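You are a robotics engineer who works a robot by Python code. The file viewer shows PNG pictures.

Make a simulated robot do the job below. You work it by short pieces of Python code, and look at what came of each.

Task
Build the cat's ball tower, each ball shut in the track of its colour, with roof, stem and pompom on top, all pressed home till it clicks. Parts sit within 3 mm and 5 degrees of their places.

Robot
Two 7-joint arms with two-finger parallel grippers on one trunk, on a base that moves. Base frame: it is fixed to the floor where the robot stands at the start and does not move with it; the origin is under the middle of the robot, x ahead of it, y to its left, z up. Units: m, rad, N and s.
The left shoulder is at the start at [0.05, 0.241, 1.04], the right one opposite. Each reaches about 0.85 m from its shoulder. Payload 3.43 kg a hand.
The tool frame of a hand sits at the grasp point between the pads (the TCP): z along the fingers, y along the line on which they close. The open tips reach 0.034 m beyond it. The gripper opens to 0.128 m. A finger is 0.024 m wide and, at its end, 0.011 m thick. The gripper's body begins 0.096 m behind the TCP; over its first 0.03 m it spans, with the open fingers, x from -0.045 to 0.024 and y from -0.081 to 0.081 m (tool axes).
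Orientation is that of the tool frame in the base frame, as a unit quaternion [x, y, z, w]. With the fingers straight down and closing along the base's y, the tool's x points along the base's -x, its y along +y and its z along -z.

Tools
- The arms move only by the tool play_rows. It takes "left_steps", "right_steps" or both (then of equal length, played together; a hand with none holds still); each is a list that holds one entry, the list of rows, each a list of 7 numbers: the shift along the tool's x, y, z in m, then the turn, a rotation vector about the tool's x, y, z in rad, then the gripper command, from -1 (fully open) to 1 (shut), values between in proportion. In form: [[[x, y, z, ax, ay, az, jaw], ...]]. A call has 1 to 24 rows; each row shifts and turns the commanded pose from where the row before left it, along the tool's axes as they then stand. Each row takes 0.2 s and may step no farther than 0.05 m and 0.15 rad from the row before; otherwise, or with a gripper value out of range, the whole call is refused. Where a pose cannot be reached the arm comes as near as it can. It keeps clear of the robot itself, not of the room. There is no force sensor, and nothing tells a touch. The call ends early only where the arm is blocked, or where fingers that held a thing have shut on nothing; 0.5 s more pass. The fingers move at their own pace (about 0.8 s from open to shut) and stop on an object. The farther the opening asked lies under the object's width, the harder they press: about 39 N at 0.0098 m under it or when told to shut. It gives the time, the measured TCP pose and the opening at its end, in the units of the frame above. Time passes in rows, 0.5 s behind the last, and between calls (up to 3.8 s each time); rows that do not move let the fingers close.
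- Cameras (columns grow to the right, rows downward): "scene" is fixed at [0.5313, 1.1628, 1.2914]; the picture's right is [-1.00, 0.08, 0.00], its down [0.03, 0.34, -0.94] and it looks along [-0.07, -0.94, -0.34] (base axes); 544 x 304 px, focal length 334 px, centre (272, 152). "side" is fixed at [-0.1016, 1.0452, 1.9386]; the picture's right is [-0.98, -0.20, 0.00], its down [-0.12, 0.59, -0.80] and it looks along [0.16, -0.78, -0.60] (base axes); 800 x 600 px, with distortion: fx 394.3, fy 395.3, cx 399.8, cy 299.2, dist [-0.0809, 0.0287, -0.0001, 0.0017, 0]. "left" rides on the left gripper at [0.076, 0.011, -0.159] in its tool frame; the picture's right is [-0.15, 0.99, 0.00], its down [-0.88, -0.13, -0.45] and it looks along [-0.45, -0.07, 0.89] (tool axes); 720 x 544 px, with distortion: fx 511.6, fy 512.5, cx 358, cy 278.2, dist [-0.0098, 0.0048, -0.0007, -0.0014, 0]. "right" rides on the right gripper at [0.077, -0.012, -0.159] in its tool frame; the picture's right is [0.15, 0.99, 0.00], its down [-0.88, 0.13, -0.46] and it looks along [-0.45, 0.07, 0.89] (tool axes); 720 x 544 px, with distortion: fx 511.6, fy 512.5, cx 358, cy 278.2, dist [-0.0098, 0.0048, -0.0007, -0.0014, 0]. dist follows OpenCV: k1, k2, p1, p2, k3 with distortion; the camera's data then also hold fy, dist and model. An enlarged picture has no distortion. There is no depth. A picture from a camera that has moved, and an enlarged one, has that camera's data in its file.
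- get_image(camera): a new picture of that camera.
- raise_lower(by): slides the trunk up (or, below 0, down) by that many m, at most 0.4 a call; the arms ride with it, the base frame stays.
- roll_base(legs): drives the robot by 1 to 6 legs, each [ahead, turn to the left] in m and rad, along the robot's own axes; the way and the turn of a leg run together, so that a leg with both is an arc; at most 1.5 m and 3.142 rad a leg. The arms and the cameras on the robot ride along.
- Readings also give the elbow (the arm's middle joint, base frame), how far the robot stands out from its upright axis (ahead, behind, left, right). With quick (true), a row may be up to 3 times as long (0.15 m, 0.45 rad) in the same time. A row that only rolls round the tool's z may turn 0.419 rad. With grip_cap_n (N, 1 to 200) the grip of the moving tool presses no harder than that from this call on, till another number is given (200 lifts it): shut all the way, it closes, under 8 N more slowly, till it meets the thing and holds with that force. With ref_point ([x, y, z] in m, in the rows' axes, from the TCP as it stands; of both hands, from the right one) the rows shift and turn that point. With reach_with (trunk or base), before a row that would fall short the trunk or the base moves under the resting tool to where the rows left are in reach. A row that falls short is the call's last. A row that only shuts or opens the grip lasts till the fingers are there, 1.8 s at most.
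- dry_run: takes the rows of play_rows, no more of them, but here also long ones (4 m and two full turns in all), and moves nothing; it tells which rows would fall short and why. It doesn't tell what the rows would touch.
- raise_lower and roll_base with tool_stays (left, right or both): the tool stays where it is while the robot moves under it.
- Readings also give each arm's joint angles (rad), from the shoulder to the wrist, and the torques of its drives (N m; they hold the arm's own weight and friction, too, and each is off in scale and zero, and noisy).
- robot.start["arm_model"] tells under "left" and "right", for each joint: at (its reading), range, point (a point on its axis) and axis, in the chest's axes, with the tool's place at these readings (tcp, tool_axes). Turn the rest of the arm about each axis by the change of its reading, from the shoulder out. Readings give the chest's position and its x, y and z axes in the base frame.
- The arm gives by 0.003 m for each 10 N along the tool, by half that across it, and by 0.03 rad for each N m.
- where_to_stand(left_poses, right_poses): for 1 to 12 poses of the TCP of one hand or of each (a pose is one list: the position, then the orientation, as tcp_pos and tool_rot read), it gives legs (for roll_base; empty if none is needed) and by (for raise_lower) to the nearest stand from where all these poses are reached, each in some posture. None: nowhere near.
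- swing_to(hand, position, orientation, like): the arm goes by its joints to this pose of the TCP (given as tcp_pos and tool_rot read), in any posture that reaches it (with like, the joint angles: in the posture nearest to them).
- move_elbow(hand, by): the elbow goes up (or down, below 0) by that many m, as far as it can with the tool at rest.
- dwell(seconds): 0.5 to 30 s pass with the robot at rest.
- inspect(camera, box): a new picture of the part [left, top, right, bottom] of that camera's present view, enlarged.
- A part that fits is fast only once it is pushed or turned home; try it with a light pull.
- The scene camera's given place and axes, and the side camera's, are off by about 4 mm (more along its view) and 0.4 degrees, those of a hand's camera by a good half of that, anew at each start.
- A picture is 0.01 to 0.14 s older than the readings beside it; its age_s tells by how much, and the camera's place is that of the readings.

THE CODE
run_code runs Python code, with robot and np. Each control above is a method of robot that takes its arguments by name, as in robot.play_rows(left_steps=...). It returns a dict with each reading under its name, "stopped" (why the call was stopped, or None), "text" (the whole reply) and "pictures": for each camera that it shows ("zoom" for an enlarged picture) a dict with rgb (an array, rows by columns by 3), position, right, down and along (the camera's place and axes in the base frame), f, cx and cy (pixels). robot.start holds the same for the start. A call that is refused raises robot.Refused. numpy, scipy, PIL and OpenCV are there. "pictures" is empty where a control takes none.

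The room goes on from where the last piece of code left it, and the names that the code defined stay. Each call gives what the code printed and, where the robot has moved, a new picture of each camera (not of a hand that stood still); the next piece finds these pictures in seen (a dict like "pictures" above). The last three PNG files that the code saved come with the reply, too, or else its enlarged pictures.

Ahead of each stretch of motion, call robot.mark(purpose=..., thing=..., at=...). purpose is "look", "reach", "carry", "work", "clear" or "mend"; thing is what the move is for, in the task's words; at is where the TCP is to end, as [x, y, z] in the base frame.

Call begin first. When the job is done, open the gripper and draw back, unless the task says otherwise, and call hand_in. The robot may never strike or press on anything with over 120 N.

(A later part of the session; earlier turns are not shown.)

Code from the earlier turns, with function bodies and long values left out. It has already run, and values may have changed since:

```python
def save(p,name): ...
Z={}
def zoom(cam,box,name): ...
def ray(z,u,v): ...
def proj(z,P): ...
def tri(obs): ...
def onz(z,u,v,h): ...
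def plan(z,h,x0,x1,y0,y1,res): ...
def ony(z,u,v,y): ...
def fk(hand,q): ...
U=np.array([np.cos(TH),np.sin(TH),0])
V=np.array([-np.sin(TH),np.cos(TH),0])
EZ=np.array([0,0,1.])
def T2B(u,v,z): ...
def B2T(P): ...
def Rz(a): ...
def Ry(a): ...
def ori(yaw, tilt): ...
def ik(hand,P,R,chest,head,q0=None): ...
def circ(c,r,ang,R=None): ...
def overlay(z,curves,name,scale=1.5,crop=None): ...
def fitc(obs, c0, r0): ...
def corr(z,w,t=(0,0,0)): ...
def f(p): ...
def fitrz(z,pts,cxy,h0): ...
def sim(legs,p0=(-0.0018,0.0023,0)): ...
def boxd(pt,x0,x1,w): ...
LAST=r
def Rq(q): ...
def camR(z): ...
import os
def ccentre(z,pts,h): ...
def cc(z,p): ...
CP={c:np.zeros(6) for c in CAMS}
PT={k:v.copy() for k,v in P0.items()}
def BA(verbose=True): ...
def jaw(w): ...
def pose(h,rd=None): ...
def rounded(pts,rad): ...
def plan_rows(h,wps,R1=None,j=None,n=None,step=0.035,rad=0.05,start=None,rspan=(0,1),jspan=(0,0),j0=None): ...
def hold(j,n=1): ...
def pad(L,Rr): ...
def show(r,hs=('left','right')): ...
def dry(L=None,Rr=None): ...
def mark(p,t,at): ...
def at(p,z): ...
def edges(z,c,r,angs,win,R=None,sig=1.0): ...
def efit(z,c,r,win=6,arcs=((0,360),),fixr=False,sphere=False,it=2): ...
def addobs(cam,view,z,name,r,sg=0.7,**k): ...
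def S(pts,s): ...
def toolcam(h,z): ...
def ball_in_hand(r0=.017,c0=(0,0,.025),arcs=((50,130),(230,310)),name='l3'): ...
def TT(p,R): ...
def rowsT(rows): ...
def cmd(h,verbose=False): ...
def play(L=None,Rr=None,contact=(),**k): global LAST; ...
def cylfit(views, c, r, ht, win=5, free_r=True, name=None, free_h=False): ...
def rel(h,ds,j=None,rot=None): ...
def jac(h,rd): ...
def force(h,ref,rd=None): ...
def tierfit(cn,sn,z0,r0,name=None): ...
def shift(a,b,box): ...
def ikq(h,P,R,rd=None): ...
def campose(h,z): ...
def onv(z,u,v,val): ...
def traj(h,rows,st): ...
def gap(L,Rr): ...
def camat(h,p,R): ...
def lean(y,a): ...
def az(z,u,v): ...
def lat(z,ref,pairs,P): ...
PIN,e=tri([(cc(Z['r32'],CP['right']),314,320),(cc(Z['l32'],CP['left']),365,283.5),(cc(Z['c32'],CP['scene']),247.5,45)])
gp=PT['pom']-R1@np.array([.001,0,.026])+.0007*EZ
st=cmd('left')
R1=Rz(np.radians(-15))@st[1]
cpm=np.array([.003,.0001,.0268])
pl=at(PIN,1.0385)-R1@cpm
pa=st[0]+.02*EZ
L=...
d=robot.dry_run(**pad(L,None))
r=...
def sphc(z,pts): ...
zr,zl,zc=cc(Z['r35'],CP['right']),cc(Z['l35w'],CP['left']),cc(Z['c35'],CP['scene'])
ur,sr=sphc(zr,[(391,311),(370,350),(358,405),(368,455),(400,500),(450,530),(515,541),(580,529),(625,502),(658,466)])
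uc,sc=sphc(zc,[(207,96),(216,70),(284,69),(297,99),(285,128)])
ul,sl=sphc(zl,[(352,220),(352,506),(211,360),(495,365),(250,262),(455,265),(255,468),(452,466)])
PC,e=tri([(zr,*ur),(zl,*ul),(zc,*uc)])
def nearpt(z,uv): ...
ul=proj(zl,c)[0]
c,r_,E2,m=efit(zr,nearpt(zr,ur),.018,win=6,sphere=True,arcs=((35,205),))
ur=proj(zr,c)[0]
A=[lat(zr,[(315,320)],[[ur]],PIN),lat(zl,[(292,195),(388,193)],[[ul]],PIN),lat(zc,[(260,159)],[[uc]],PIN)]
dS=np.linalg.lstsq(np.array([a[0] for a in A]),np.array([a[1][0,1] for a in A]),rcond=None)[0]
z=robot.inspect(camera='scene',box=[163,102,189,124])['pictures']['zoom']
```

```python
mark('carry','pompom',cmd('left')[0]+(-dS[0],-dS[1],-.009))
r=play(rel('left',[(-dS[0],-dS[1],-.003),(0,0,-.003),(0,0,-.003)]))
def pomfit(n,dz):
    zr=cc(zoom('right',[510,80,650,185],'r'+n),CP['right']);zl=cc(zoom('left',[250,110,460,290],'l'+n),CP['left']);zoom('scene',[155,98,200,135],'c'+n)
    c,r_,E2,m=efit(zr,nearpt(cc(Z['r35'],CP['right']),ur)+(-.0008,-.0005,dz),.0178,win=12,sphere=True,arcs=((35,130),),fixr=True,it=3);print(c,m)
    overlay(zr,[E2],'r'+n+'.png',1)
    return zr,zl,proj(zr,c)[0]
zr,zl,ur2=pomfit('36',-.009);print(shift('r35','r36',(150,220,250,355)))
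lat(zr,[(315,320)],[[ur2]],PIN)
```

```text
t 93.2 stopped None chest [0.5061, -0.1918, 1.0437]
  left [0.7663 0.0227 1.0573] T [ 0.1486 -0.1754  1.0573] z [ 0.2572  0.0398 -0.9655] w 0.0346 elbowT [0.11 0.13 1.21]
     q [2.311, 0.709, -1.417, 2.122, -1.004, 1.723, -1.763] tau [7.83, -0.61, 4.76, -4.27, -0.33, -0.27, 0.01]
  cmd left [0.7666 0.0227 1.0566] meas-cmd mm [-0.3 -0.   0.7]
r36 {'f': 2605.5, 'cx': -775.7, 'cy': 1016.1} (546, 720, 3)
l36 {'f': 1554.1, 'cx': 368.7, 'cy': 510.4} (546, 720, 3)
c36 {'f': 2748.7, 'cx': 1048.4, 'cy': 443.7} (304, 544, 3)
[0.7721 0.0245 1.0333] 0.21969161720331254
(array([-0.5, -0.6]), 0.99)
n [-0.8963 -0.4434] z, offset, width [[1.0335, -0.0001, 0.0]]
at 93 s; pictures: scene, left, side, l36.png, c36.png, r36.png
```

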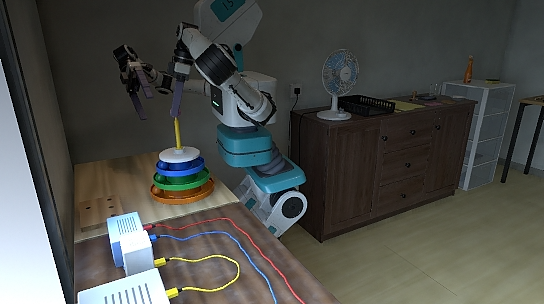

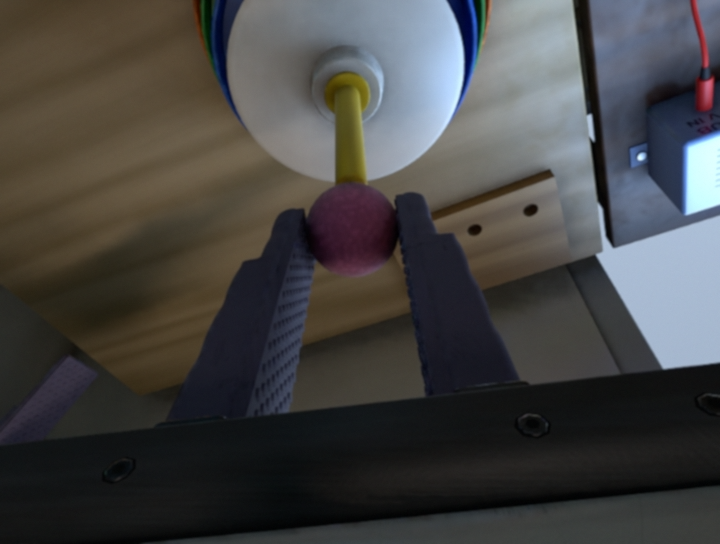

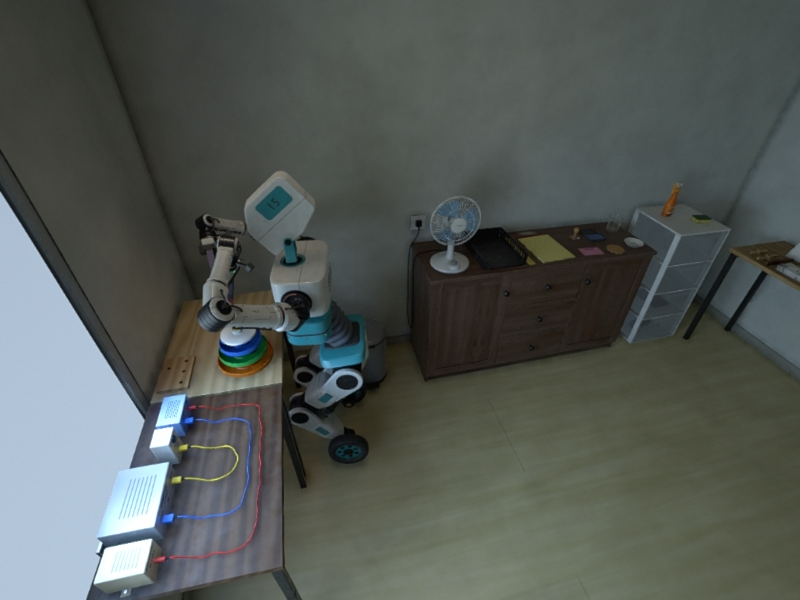

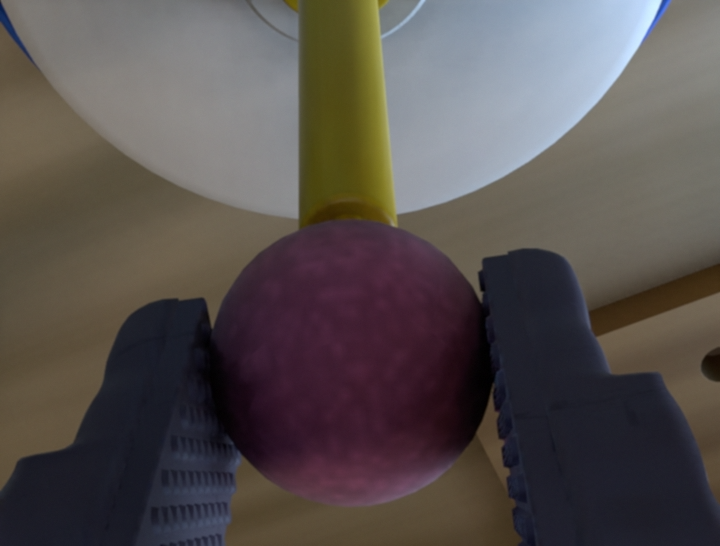

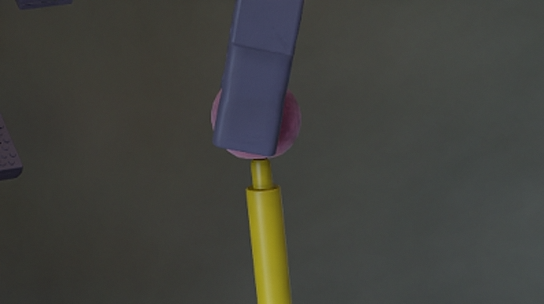

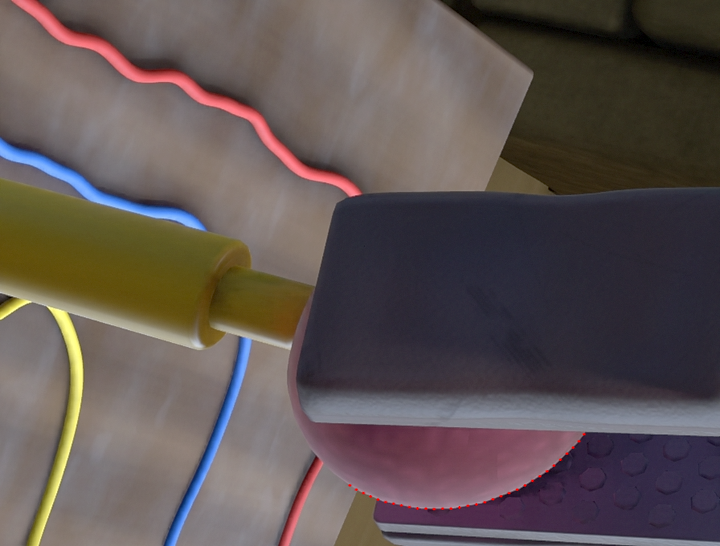

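```python
n_,o_=lat(zl,[(299,200),(396,200)],[[ul]],PIN)
if abs(o_[0,1])<.0008:
    REF=LAST;mark('carry','pompom',cmd('left')[0]-.009*EZ)
    r=play(rel('left',[(0,0,-.002),(0,0,-.002),(0,0,-.0025),(0,0,-.0025)]),contact=('left',));F=force('left',REF);print('F',F)
    zoom('right',[510,80,650,185],'r37');zoom('left',[250,110,460,290],'l37');s_=shift('l36','l37',(290,300,420,430));print('in hand',s_)
    if F[2]>-6 and pose('left')[0][2]<1.0505 and np.abs(s_[0]).max()<6:
        mark('work','pompom',at(cmd('left')[0],1.043))
        r=play(rel('left',[(0,0,-.0025),(0,0,-.0025)]+[(.0002,0,-.0028)]*3),contact=('left',));print('F',force('left',REF))
        zoom('scene',[130,95,240,208],'c38w');zoom('right',[510,80,650,185],'r38');zoom('left',[250,110,460,290],'l38');zoom('scene',[155,98,200,135],'c38');print('in hand',shift('l36','l38',(290,300,420,430)))
```

```text
n [-0.0629  0.998 ] z, offset, width [[1.0308, -0.0005, 0.0]]
t 94.5 stopped None chest [0.5062, -0.1917, 1.0437]
  left [0.7662 0.0202 1.0485] T [ 0.1474 -0.1777  1.0485] z [ 0.2552  0.0413 -0.966 ] w 0.0346 elbowT [0.11 0.13 1.21]
     q [2.297, 0.714, -1.422, 2.15, -1.018, 1.705, -1.749] tau [7.53, -1.02, 4.79, -4.15, -0.14, -0.38, -0.01]
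  cmd left [0.7666 0.0227 1.0476] meas-cmd mm [-0.4 -2.5  0.9]
F [-0.2 -1.2 -0.8]
r37 {'f': 2605.5, 'cx': -775.7, 'cy': 1016.1} (546, 720, 3)
l37 {'f': 1554.1, 'cx': 368.7, 'cy': 510.4} (546, 720, 3)
in hand (array([ 0.1, -0. ]), 0.99)
t 95.7 stopped None chest [0.5054, -0.1917, 1.0427]
  left [0.7676 0.0222 1.043 ] T [ 0.1496 -0.1764  1.043 ] z [ 0.2614  0.0384 -0.9645] w 0.0344 elbowT [0.12 0.13 1.2 ]
     q [2.281, 0.723, -1.424, 2.166, -1.035, 1.695, -1.745] tau [2.57, -2.22, 0.5, -0.34, 0.21, -0.35, 0.09]
  cmd left [0.7672 0.0227 1.0342] meas-cmd mm [ 0.4 -0.5  8.8]
F [  2.   -1.  -19.6]
c38w {'f': 900.0, 'cx': 506.1, 'cy': 153.3} (304, 544, 3)
r38 {'f': 2605.5, 'cx': -775.7, 'cy': 1016.1} (546, 720, 3)
l38 {'f': 1554.1, 'cx': 368.7, 'cy': 510.4} (546, 720, 3)
c38 {'f': 2748.7, 'cx': 1048.4, 'cy': 443.7} (304, 544, 3)
in hand (array([0.3, 0.9]), 0.98)
at 96 s; pictures: scene, left, side, r38.png, l38.png, c38.png
```

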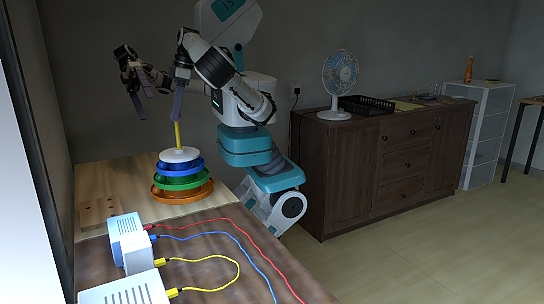

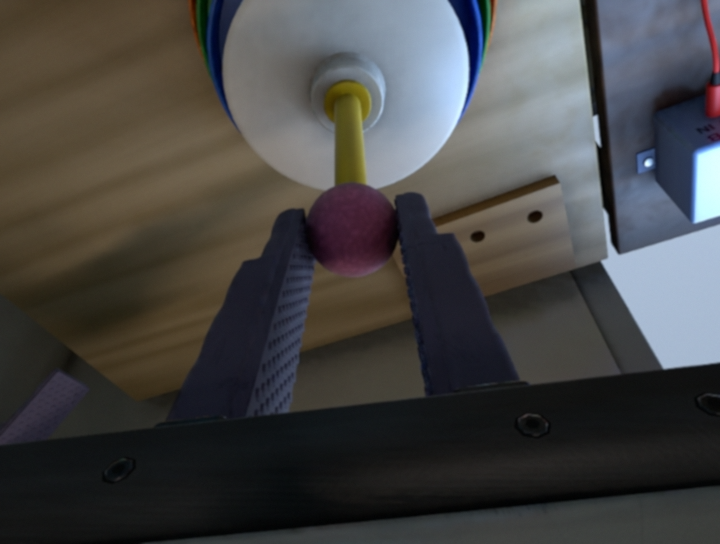

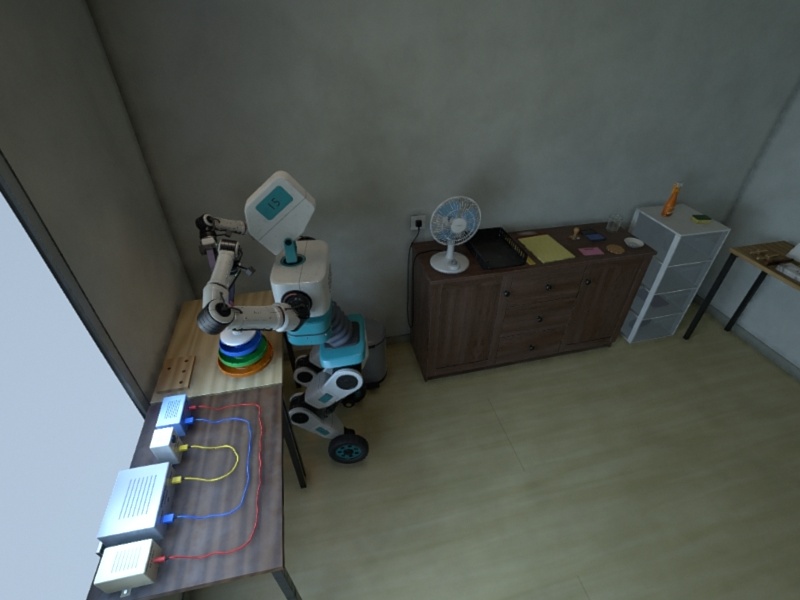

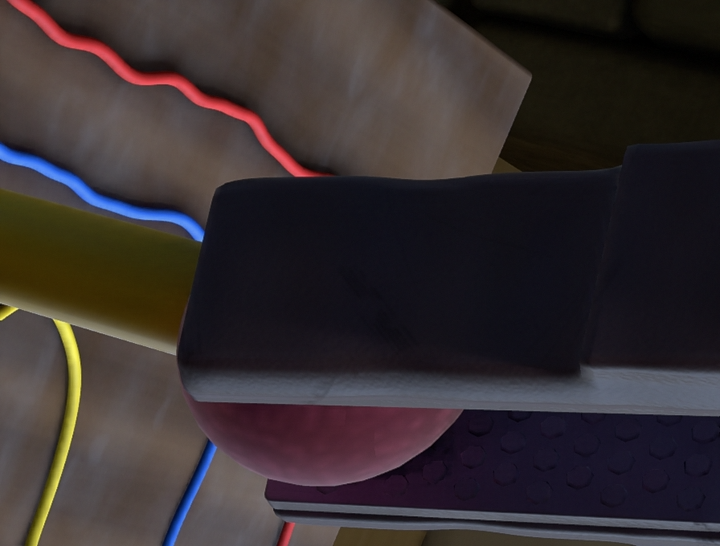

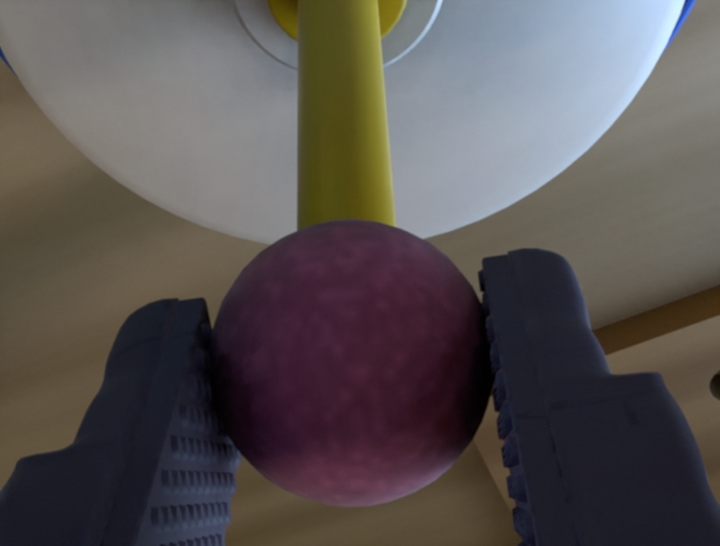

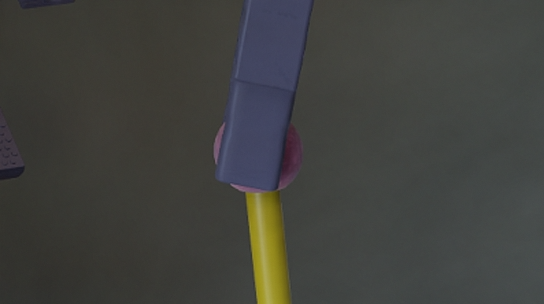

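```python
mark('work','pompom',at(cmd('left')[0],1.046))
r=play(rel('left',[(-.0004,0,.006),(-.0002,0,.0045),(0,0,.0025)]),contact=('left',));print('F',force('left',REF))
zoom('scene',[130,95,240,208],'c39w');zoom('scene',[155,98,200,135],'c39');print('finger',shift('c38w','c39w',(230,30,275,75)),'orange',shift('c38w','c39w',(185,262,335,290)))
```

```text
t 96.7 stopped None chest [0.506, -0.1911, 1.0417]
  left [0.7682 0.0232 1.0474] T [ 0.1505 -0.1758  1.0474] z [ 0.2536  0.0375 -0.9666] w 0.0344 elbowT [0.11 0.13 1.2 ]
     q [2.286, 0.717, -1.415, 2.149, -1.021, 1.71, -1.751] tau [8.67, -1.32, 4.88, -4.47, -0.25, -0.15, -0.01]
  cmd left [0.7666 0.0227 1.0472] meas-cmd mm [1.6 0.5 0.2]
F [-0.9 -1.   1.5]
c39w {'f': 900.0, 'cx': 506.1, 'cy': 153.3} (304, 544, 3)
c39 {'f': 2748.7, 'cx': 1048.4, 'cy': 443.7} (304, 544, 3)
finger (array([-0.3, -3.3]), 0.95) orange (array([0.1, 0.2]), 0.99)
at 97 s; pictures: scene, left, side, c39w.png, c39.png
```

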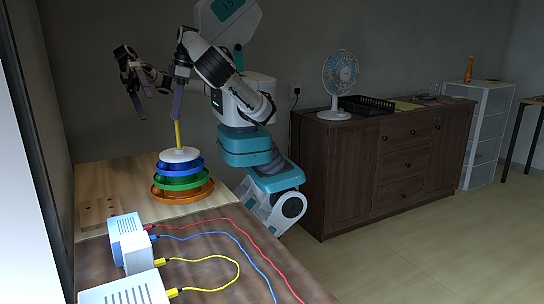

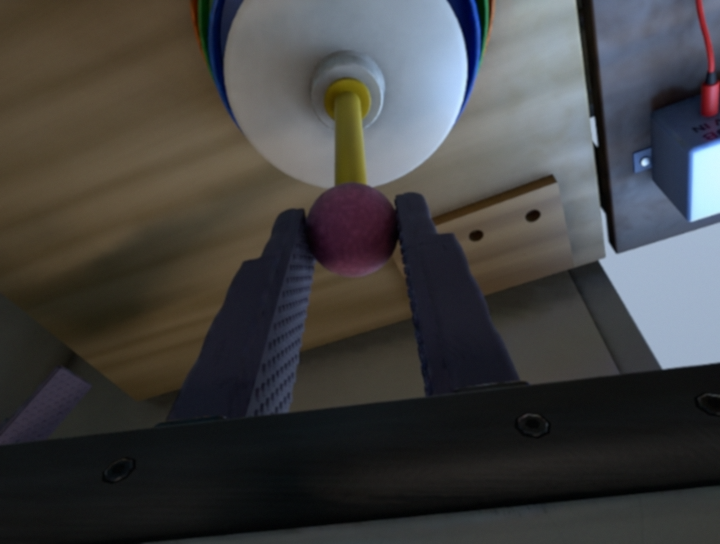

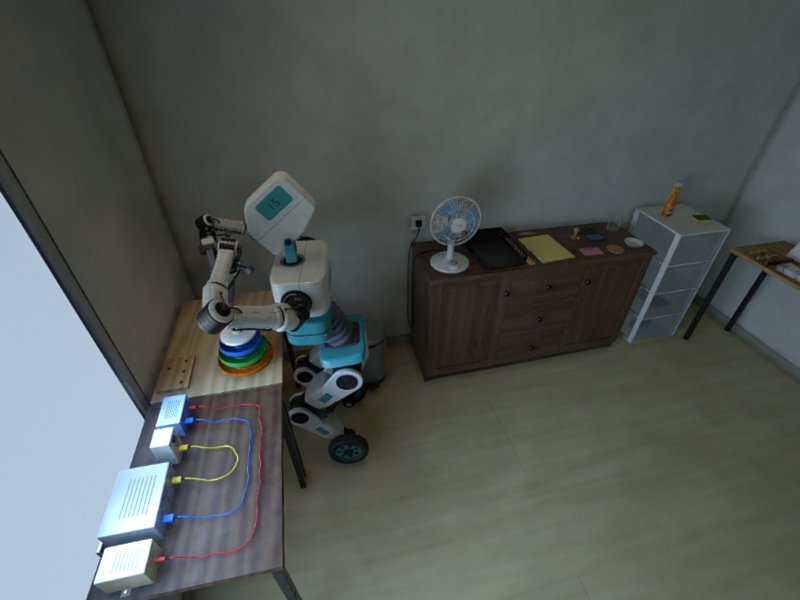

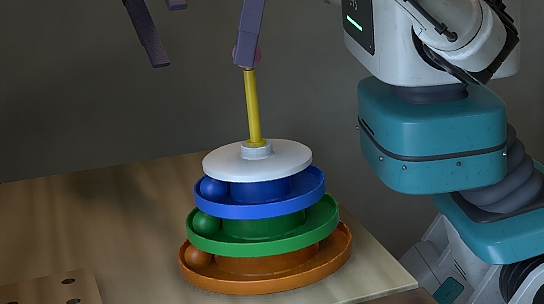

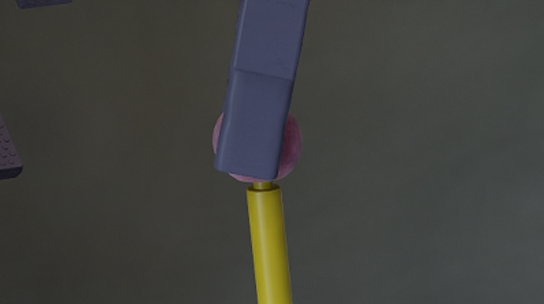

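```python
mark('mend','pompom',cmd('left')[0]+.018*EZ)
r=play(rel('left',[(0,0,.005),(0,0,.007),(0,0,.006)]))
zr,zl,ur2=pomfit('40',-.0005);s_=shift('r35','r40',(150,220,335,355));print(s_,'in hand',shift('l36','l40',(290,300,420,430)))
A0=lat(zr,[np.array((315,320))+s_[0]],[[ur2]],PIN)
```

```text
t 97.7 stopped None chest [0.5065, -0.1912, 1.0413]
  left [0.7672 0.0225 1.0653] T [ 0.1493 -0.176   1.0653] z [ 0.2535  0.0392 -0.9665] w 0.0344 elbowT [0.11 0.13 1.21]
     q [2.327, 0.705, -1.415, 2.094, -0.988, 1.738, -1.778] tau [8.22, -1.52, 4.71, -4.23, -0.32, -0.25, -0.01]
  cmd left [0.7668 0.0228 1.0652] meas-cmd mm [ 0.4 -0.3  0.1]
r40 {'f': 2605.5, 'cx': -775.7, 'cy': 1016.1} (546, 720, 3)
l40 {'f': 1554.1, 'cx': 368.7, 'cy': 510.4} (546, 720, 3)
c40 {'f': 2748.7, 'cx': 1048.4, 'cy': 443.7} (304, 544, 3)
[0.7712 0.0243 1.0422] 0.2619468668720827
(array([-0.1, -0.9]), 1.0) in hand (array([0.3, 0.7]), 0.99)
n [-0.8944 -0.4472] z, offset, width [[1.0423, -0.0008, 0.0]]
at 98 s; pictures: scene, left, side, l40.png, c40.png, r40.png
```

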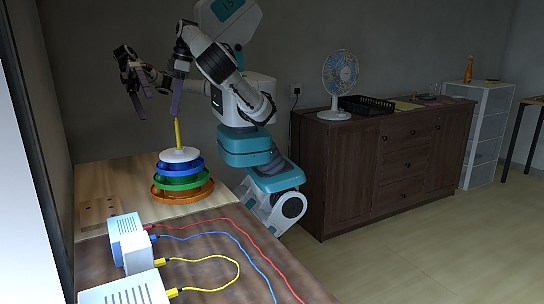

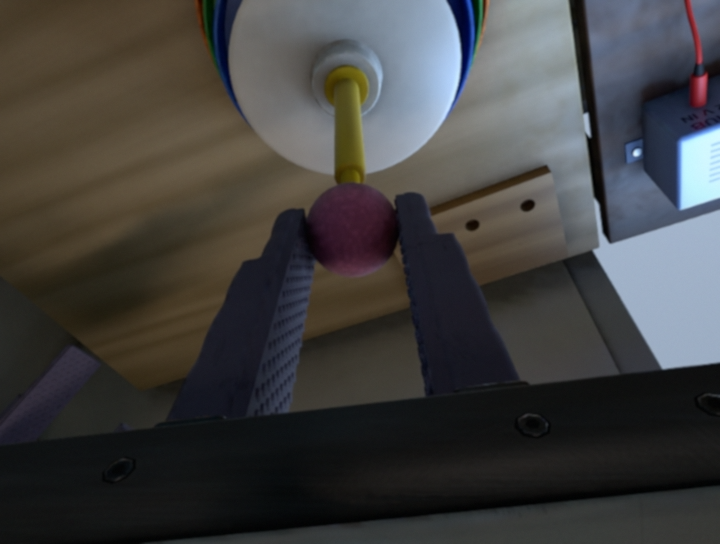

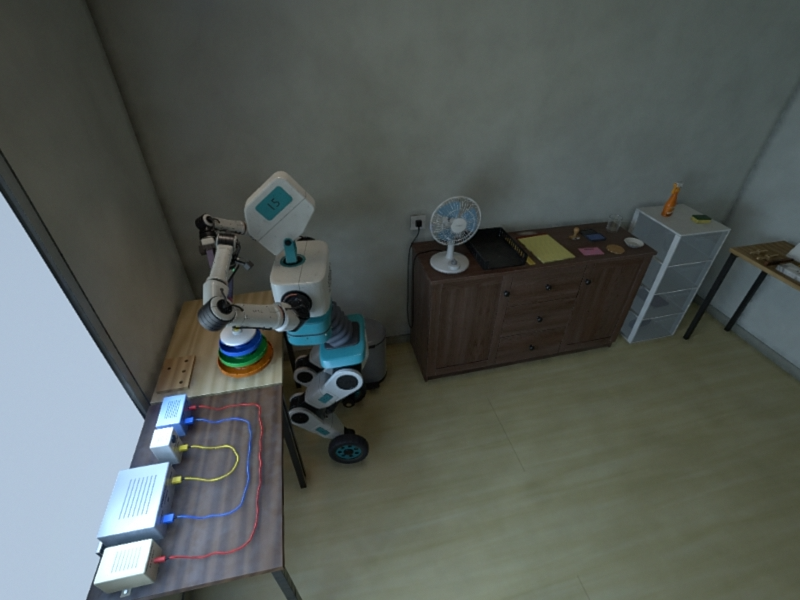

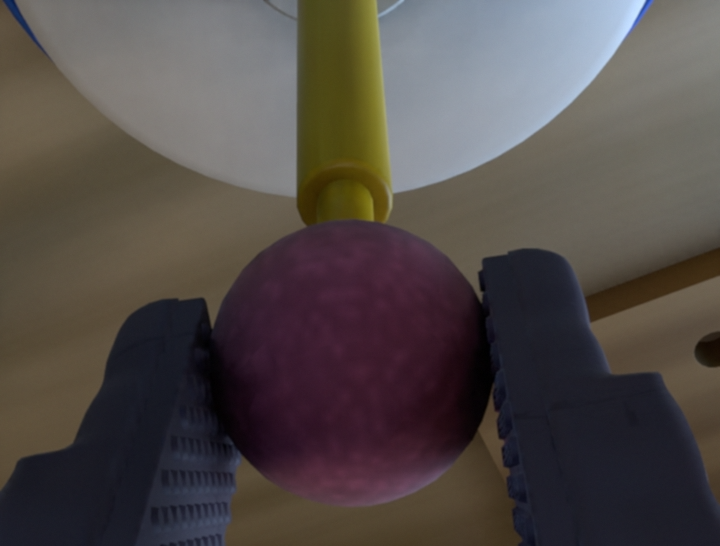

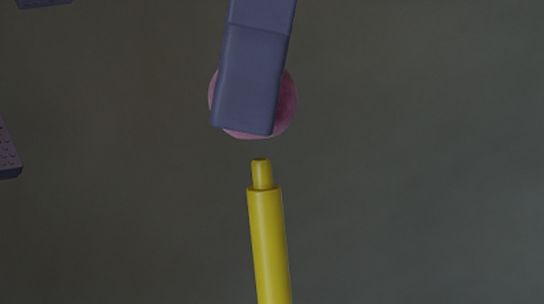

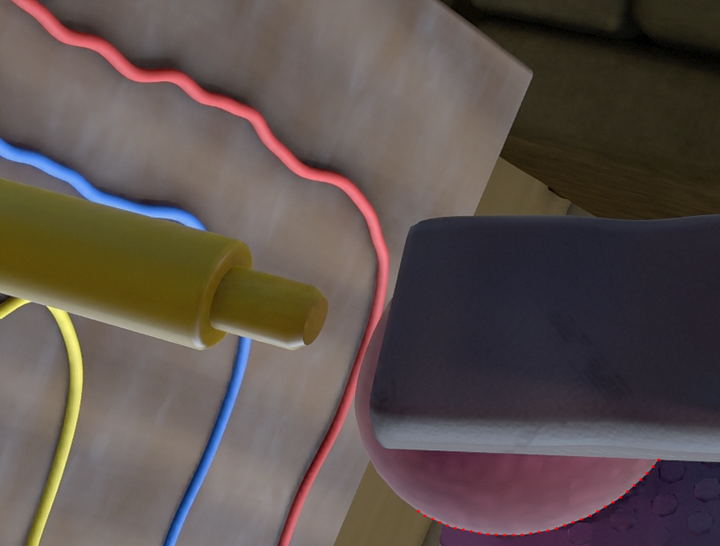

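```python
REF=LAST;mark('mend','pompom',at(cmd('left')[0],1.043))
r=play(rel('left',[(-.0003,0,-.004),(0,0,-.004),(0,0,-.003),(0,0,-.003),(0,0,-.0035)]),contact=('left',));F=force('left',REF);print('F',F)
zoom('left',[250,110,460,290],'l41');s_=shift('l36','l41',(290,300,420,430));print('in hand',s_)
if F[2]>-6 and pose('left')[0][2]<1.0505 and np.abs(s_[0]).max()<6:
    REF=LAST;mark('work','pompom',at(cmd('left')[0],1.043))
    r=play(rel('left',[(0,0,-.003),(0,0,-.003)]+[(.0002,0,-.003)]*4+[(0,0,0)]),contact=('left',));print('F',force('left',REF))
    zoom('scene',[130,95,240,208],'c42w');zoom('right',[510,80,650,185],'r42');zoom('left',[250,110,460,290],'l42');zoom('scene',[155,98,200,135],'c42');print('in hand',shift('l36','l42',(290,300,420,430)),'vs first press',shift('c38','c42',(205,110,310,196)))
```

```text
t 99.2 stopped None chest [0.5066, -0.1912, 1.0413]
  left [0.7664 0.0229 1.0486] T [ 0.1488 -0.1753  1.0486] z [ 0.2551  0.0418 -0.966 ] w 0.0344 elbowT [0.11 0.13 1.21]
     q [2.3, 0.717, -1.424, 2.15, -1.014, 1.705, -1.752] tau [7.64, -0.99, 4.7, -4.37, -0.11, -0.26, -0.02]
  cmd left [0.7665 0.0228 1.0477] meas-cmd mm [-0.1  0.1  0.9]
F [ 0.3  0.7 -0.6]
l41 {'f': 1554.1, 'cx': 368.7, 'cy': 510.4} (546, 720, 3)
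in hand (array([0.1, 0.8]), 0.98)
t 100.8 stopped None chest [0.5049, -0.1915, 1.042]
  left [0.7671 0.0231 1.0416] T [ 0.1495 -0.1754  1.0416] z [ 0.2708  0.0409 -0.9618] w 0.0344 elbowT [0.11 0.13 1.2 ]
     q [2.286, 0.724, -1.422, 2.173, -1.038, 1.695, -1.74] tau [-0.41, -4.16, -2.04, 2.23, 1.64, -0.8, 0.13]
  cmd left [0.7673 0.0228 1.0297] meas-cmd mm [-0.2  0.3 11.9]
F [  0.9  -3.9 -31.1]
c42w {'f': 900.0, 'cx': 506.1, 'cy': 153.3} (304, 544, 3)
r42 {'f': 2605.5, 'cx': -775.7, 'cy': 1016.1} (546, 720, 3)
l42 {'f': 1554.1, 'cx': 368.7, 'cy': 510.4} (546, 720, 3)
c42 {'f': 2748.7, 'cx': 1048.4, 'cy': 443.7} (304, 544, 3)
in hand (array([0.3, 2.1]), 0.96) vs first press (array([0.9, 0.2]), 1.0)
at 101 s; pictures: scene, left, side, r42.png, l42.png, c42.png
```

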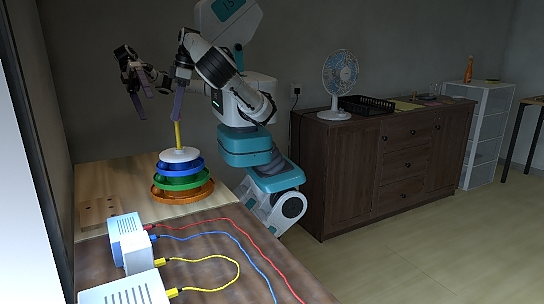

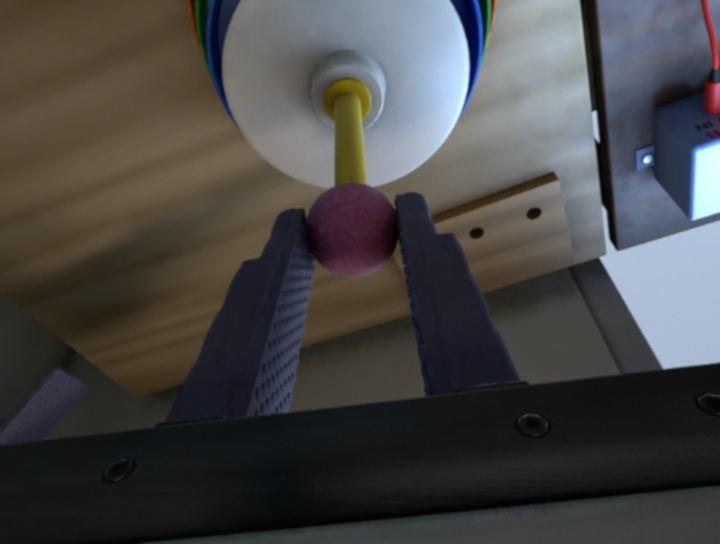

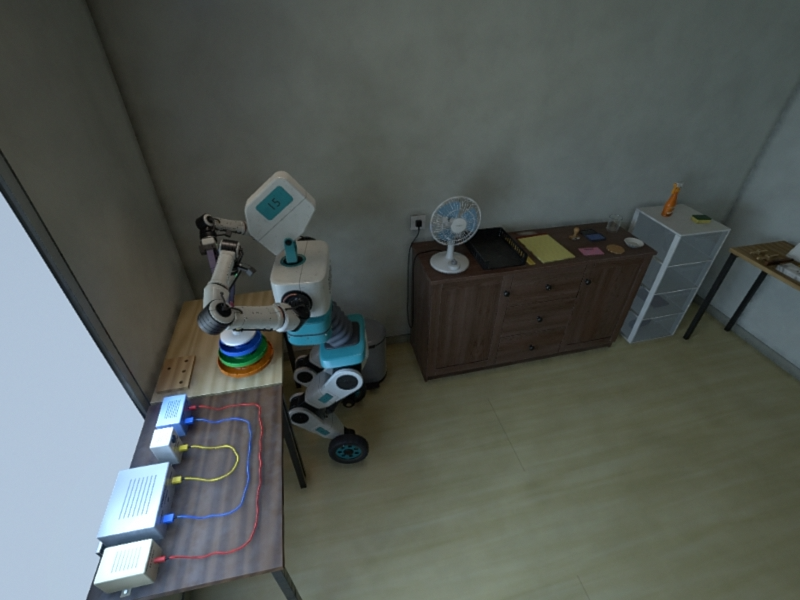

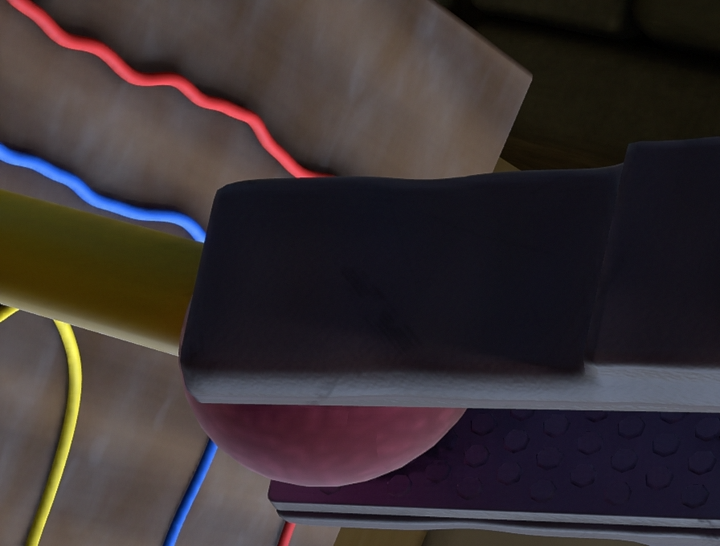

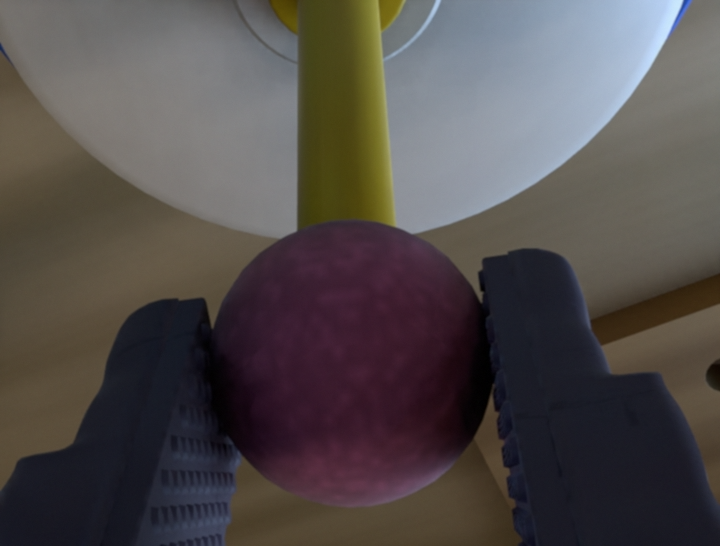

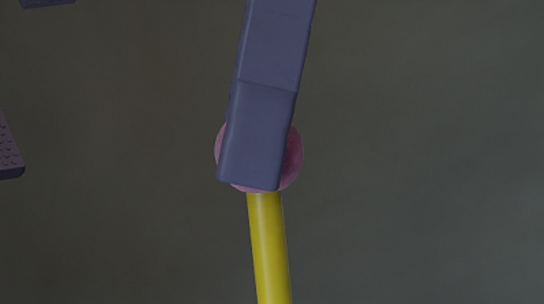

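```python
dz=1.0445-cmd('left')[0][2];mark('work','pompom',at(cmd('left')[0],1.0445))
r=play(rel('left',[(-.0004,0,dz*.4),(-.0003,0,dz*.35),(-.0001,0,dz*.17),(0,0,dz*.08)]),contact=('left',));print('F',force('left',REF))
zoom('scene',[130,95,240,208],'c43w');zoom('right',[510,80,650,185],'r43');zoom('scene',[155,98,200,135],'c43')
print('pompom now',shift('c42','c43',(205,110,310,186)),'free case',shift('c38','c39',(205,110,310,186)),'orange',shift('c42w','c43w',(185,262,335,290)),'roof',shift('c42w','c43w',(200,135,315,185)))
```

```text
t 101.7 stopped None chest [0.5061, -0.1914, 1.0408]
  left [0.7678 0.0234 1.0425] T [ 0.1502 -0.1754  1.0425] z [ 0.2553  0.0396 -0.966 ] w 0.0344 elbowT [0.12 0.13 1.2 ]
     q [2.283, 0.721, -1.417, 2.161, -1.028, 1.703, -1.745] tau [9.02, -1.1, 5.89, -5.46, -0.53, -0.13, -0.01]
  cmd left [0.7665 0.0228 1.0445] meas-cmd mm [ 1.3  0.6 -2. ]
F [ 0.2 -0.4  4.9]
c43w {'f': 900.0, 'cx': 506.1, 'cy': 153.3} (304, 544, 3)
r43 {'f': 2605.5, 'cx': -775.7, 'cy': 1016.1} (546, 720, 3)
c43 {'f': 2748.7, 'cx': 1048.4, 'cy': 443.7} (304, 544, 3)
pompom now (array([-0.4, -0.4]), 0.99) free case (array([ -1.1, -10.7]), 0.99) orange (array([ 0.1, -0. ]), 1.0) roof (array([ 0., -0.]), 1.0)
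at 102 s; pictures: scene, side, c43w.png, r43.png, c43.png
```

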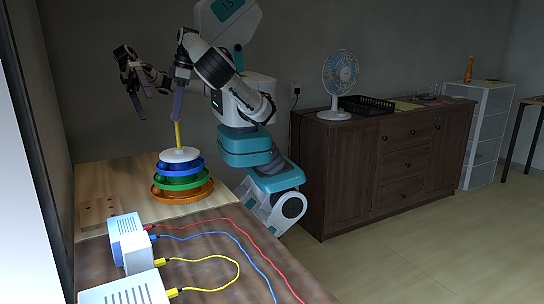

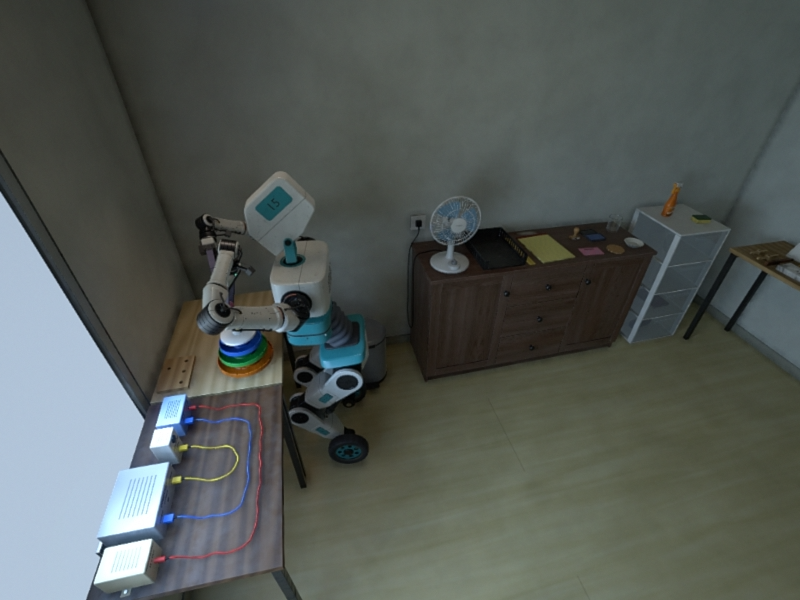

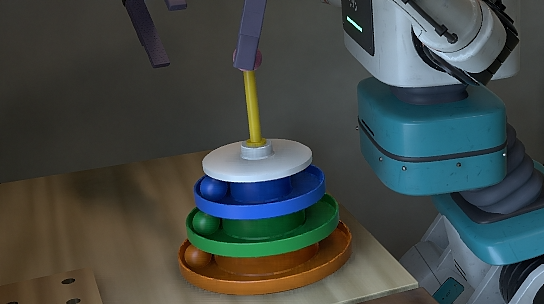

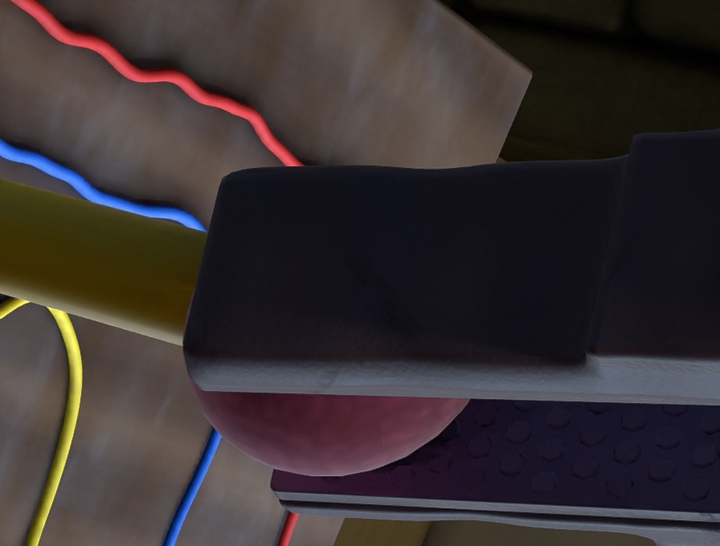

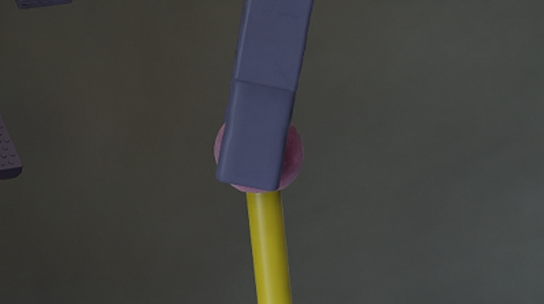

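```python
mark('work','pompom',at(cmd('left')[0],1.046))
r=play(rel('left',[(0,0,.0015),(0,0,.0012)]),contact=('left',));print('F',force('left',REF))
zoom('scene',[130,95,240,208],'c44w');zoom('scene',[155,98,200,135],'c44')
print('pompom',shift('c42w','c44w',(230,30,275,75)),'orange',shift('c42w','c44w',(185,262,335,290)),'roof',shift('c42w','c44w',(200,135,315,185)))
```

```text
t 102.4 stopped None chest [0.5059, -0.1914, 1.0412]
  left [0.7667 0.0234 1.0477] T [ 0.1492 -0.175   1.0477] z [ 0.2535  0.0392 -0.9665] w 0.0344 elbowT [0.11 0.13 1.21]
     q [2.288, 0.714, -1.414, 2.147, -1.019, 1.714, -1.749] tau [8.81, -0.66, 5.14, -4.29, -0.29, -0.34, -0.02]
  cmd left [0.7665 0.0228 1.0472] meas-cmd mm [0.2 0.6 0.5]
F [-1.4  0.5  2.9]
c44w {'f': 900.0, 'cx': 506.1, 'cy': 153.3} (304, 544, 3)
c44 {'f': 2748.7, 'cx': 1048.4, 'cy': 443.7} (304, 544, 3)
pompom (array([-0.4, -3.8]), 0.96) orange (array([0.3, 0. ]), 1.0) roof (array([0.3, 0. ]), 1.0)
at 102 s; pictures: scene, left, side, c44w.png, c44.png
```

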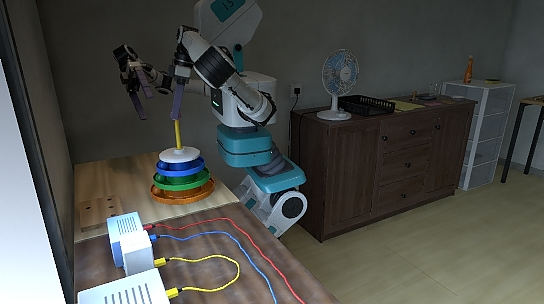

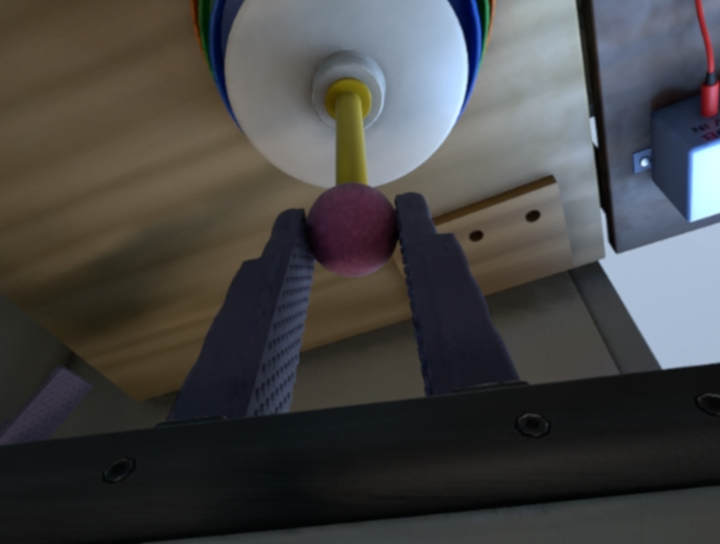

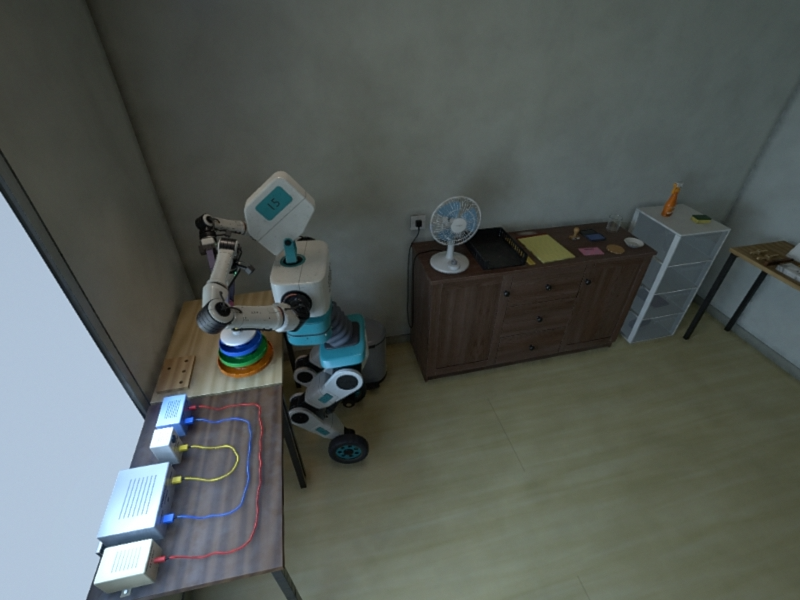

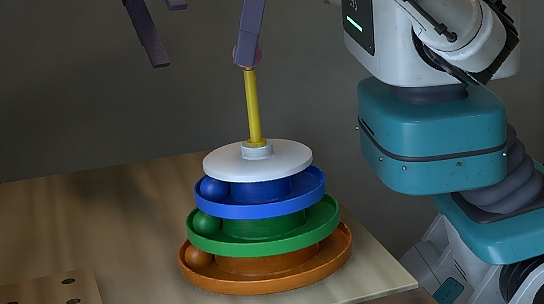

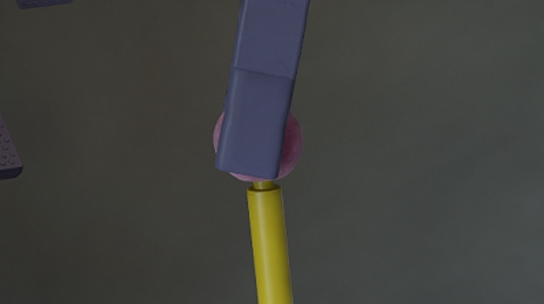

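```python
mark('mend','pompom',cmd('left')[0]+.018*EZ)
r=play(rel('left',[(0,0,.005),(0,0,.007),(0,0,.006)]))
zr,zl,ur2=pomfit('45',-.0005);s_=shift('r35','r45',(200,240,335,350));print(s_,'in hand',shift('l36','l45',(290,300,420,430)),'stem in left vs last time',shift('l40','l45',(280,100,410,215)))
A0=lat(zr,[np.array((315,320))+s_[0]],[[ur2]],PIN)
```

```text
t 103.4 stopped None chest [0.5059, -0.1915, 1.0408]
  left [0.7664 0.0229 1.0651] T [ 0.1488 -0.1753  1.0651] z [ 0.2535  0.0392 -0.9665] w 0.0344 elbowT [0.11 0.13 1.21]
     q [2.327, 0.703, -1.408, 2.096, -0.984, 1.742, -1.775] tau [8.35, -1.55, 4.75, -4.38, -0.31, -0.24, 0.03]
  cmd left [0.7666 0.0229 1.0652] meas-cmd mm [-0.2 -0.  -0.1]
r45 {'f': 2605.5, 'cx': -775.7, 'cy': 1016.1} (546, 720, 3)
l45 {'f': 1554.1, 'cx': 368.7, 'cy': 510.4} (546, 720, 3)
c45 {'f': 2748.7, 'cx': 1048.4, 'cy': 443.7} (304, 544, 3)
[0.7707 0.024  1.0423] 0.20961504575546153
(array([ 0.7, -2.6]), 0.99) in hand (array([0.2, 0.8]), 0.99) stem in left vs last time (array([4.3, 2.1]), 1.0)
n [-0.8956 -0.4448] z, offset, width [[1.0424, 0.0004, 0.0]]
at 103 s; pictures: scene, left, side, l45.png, c45.png, r45.png
```

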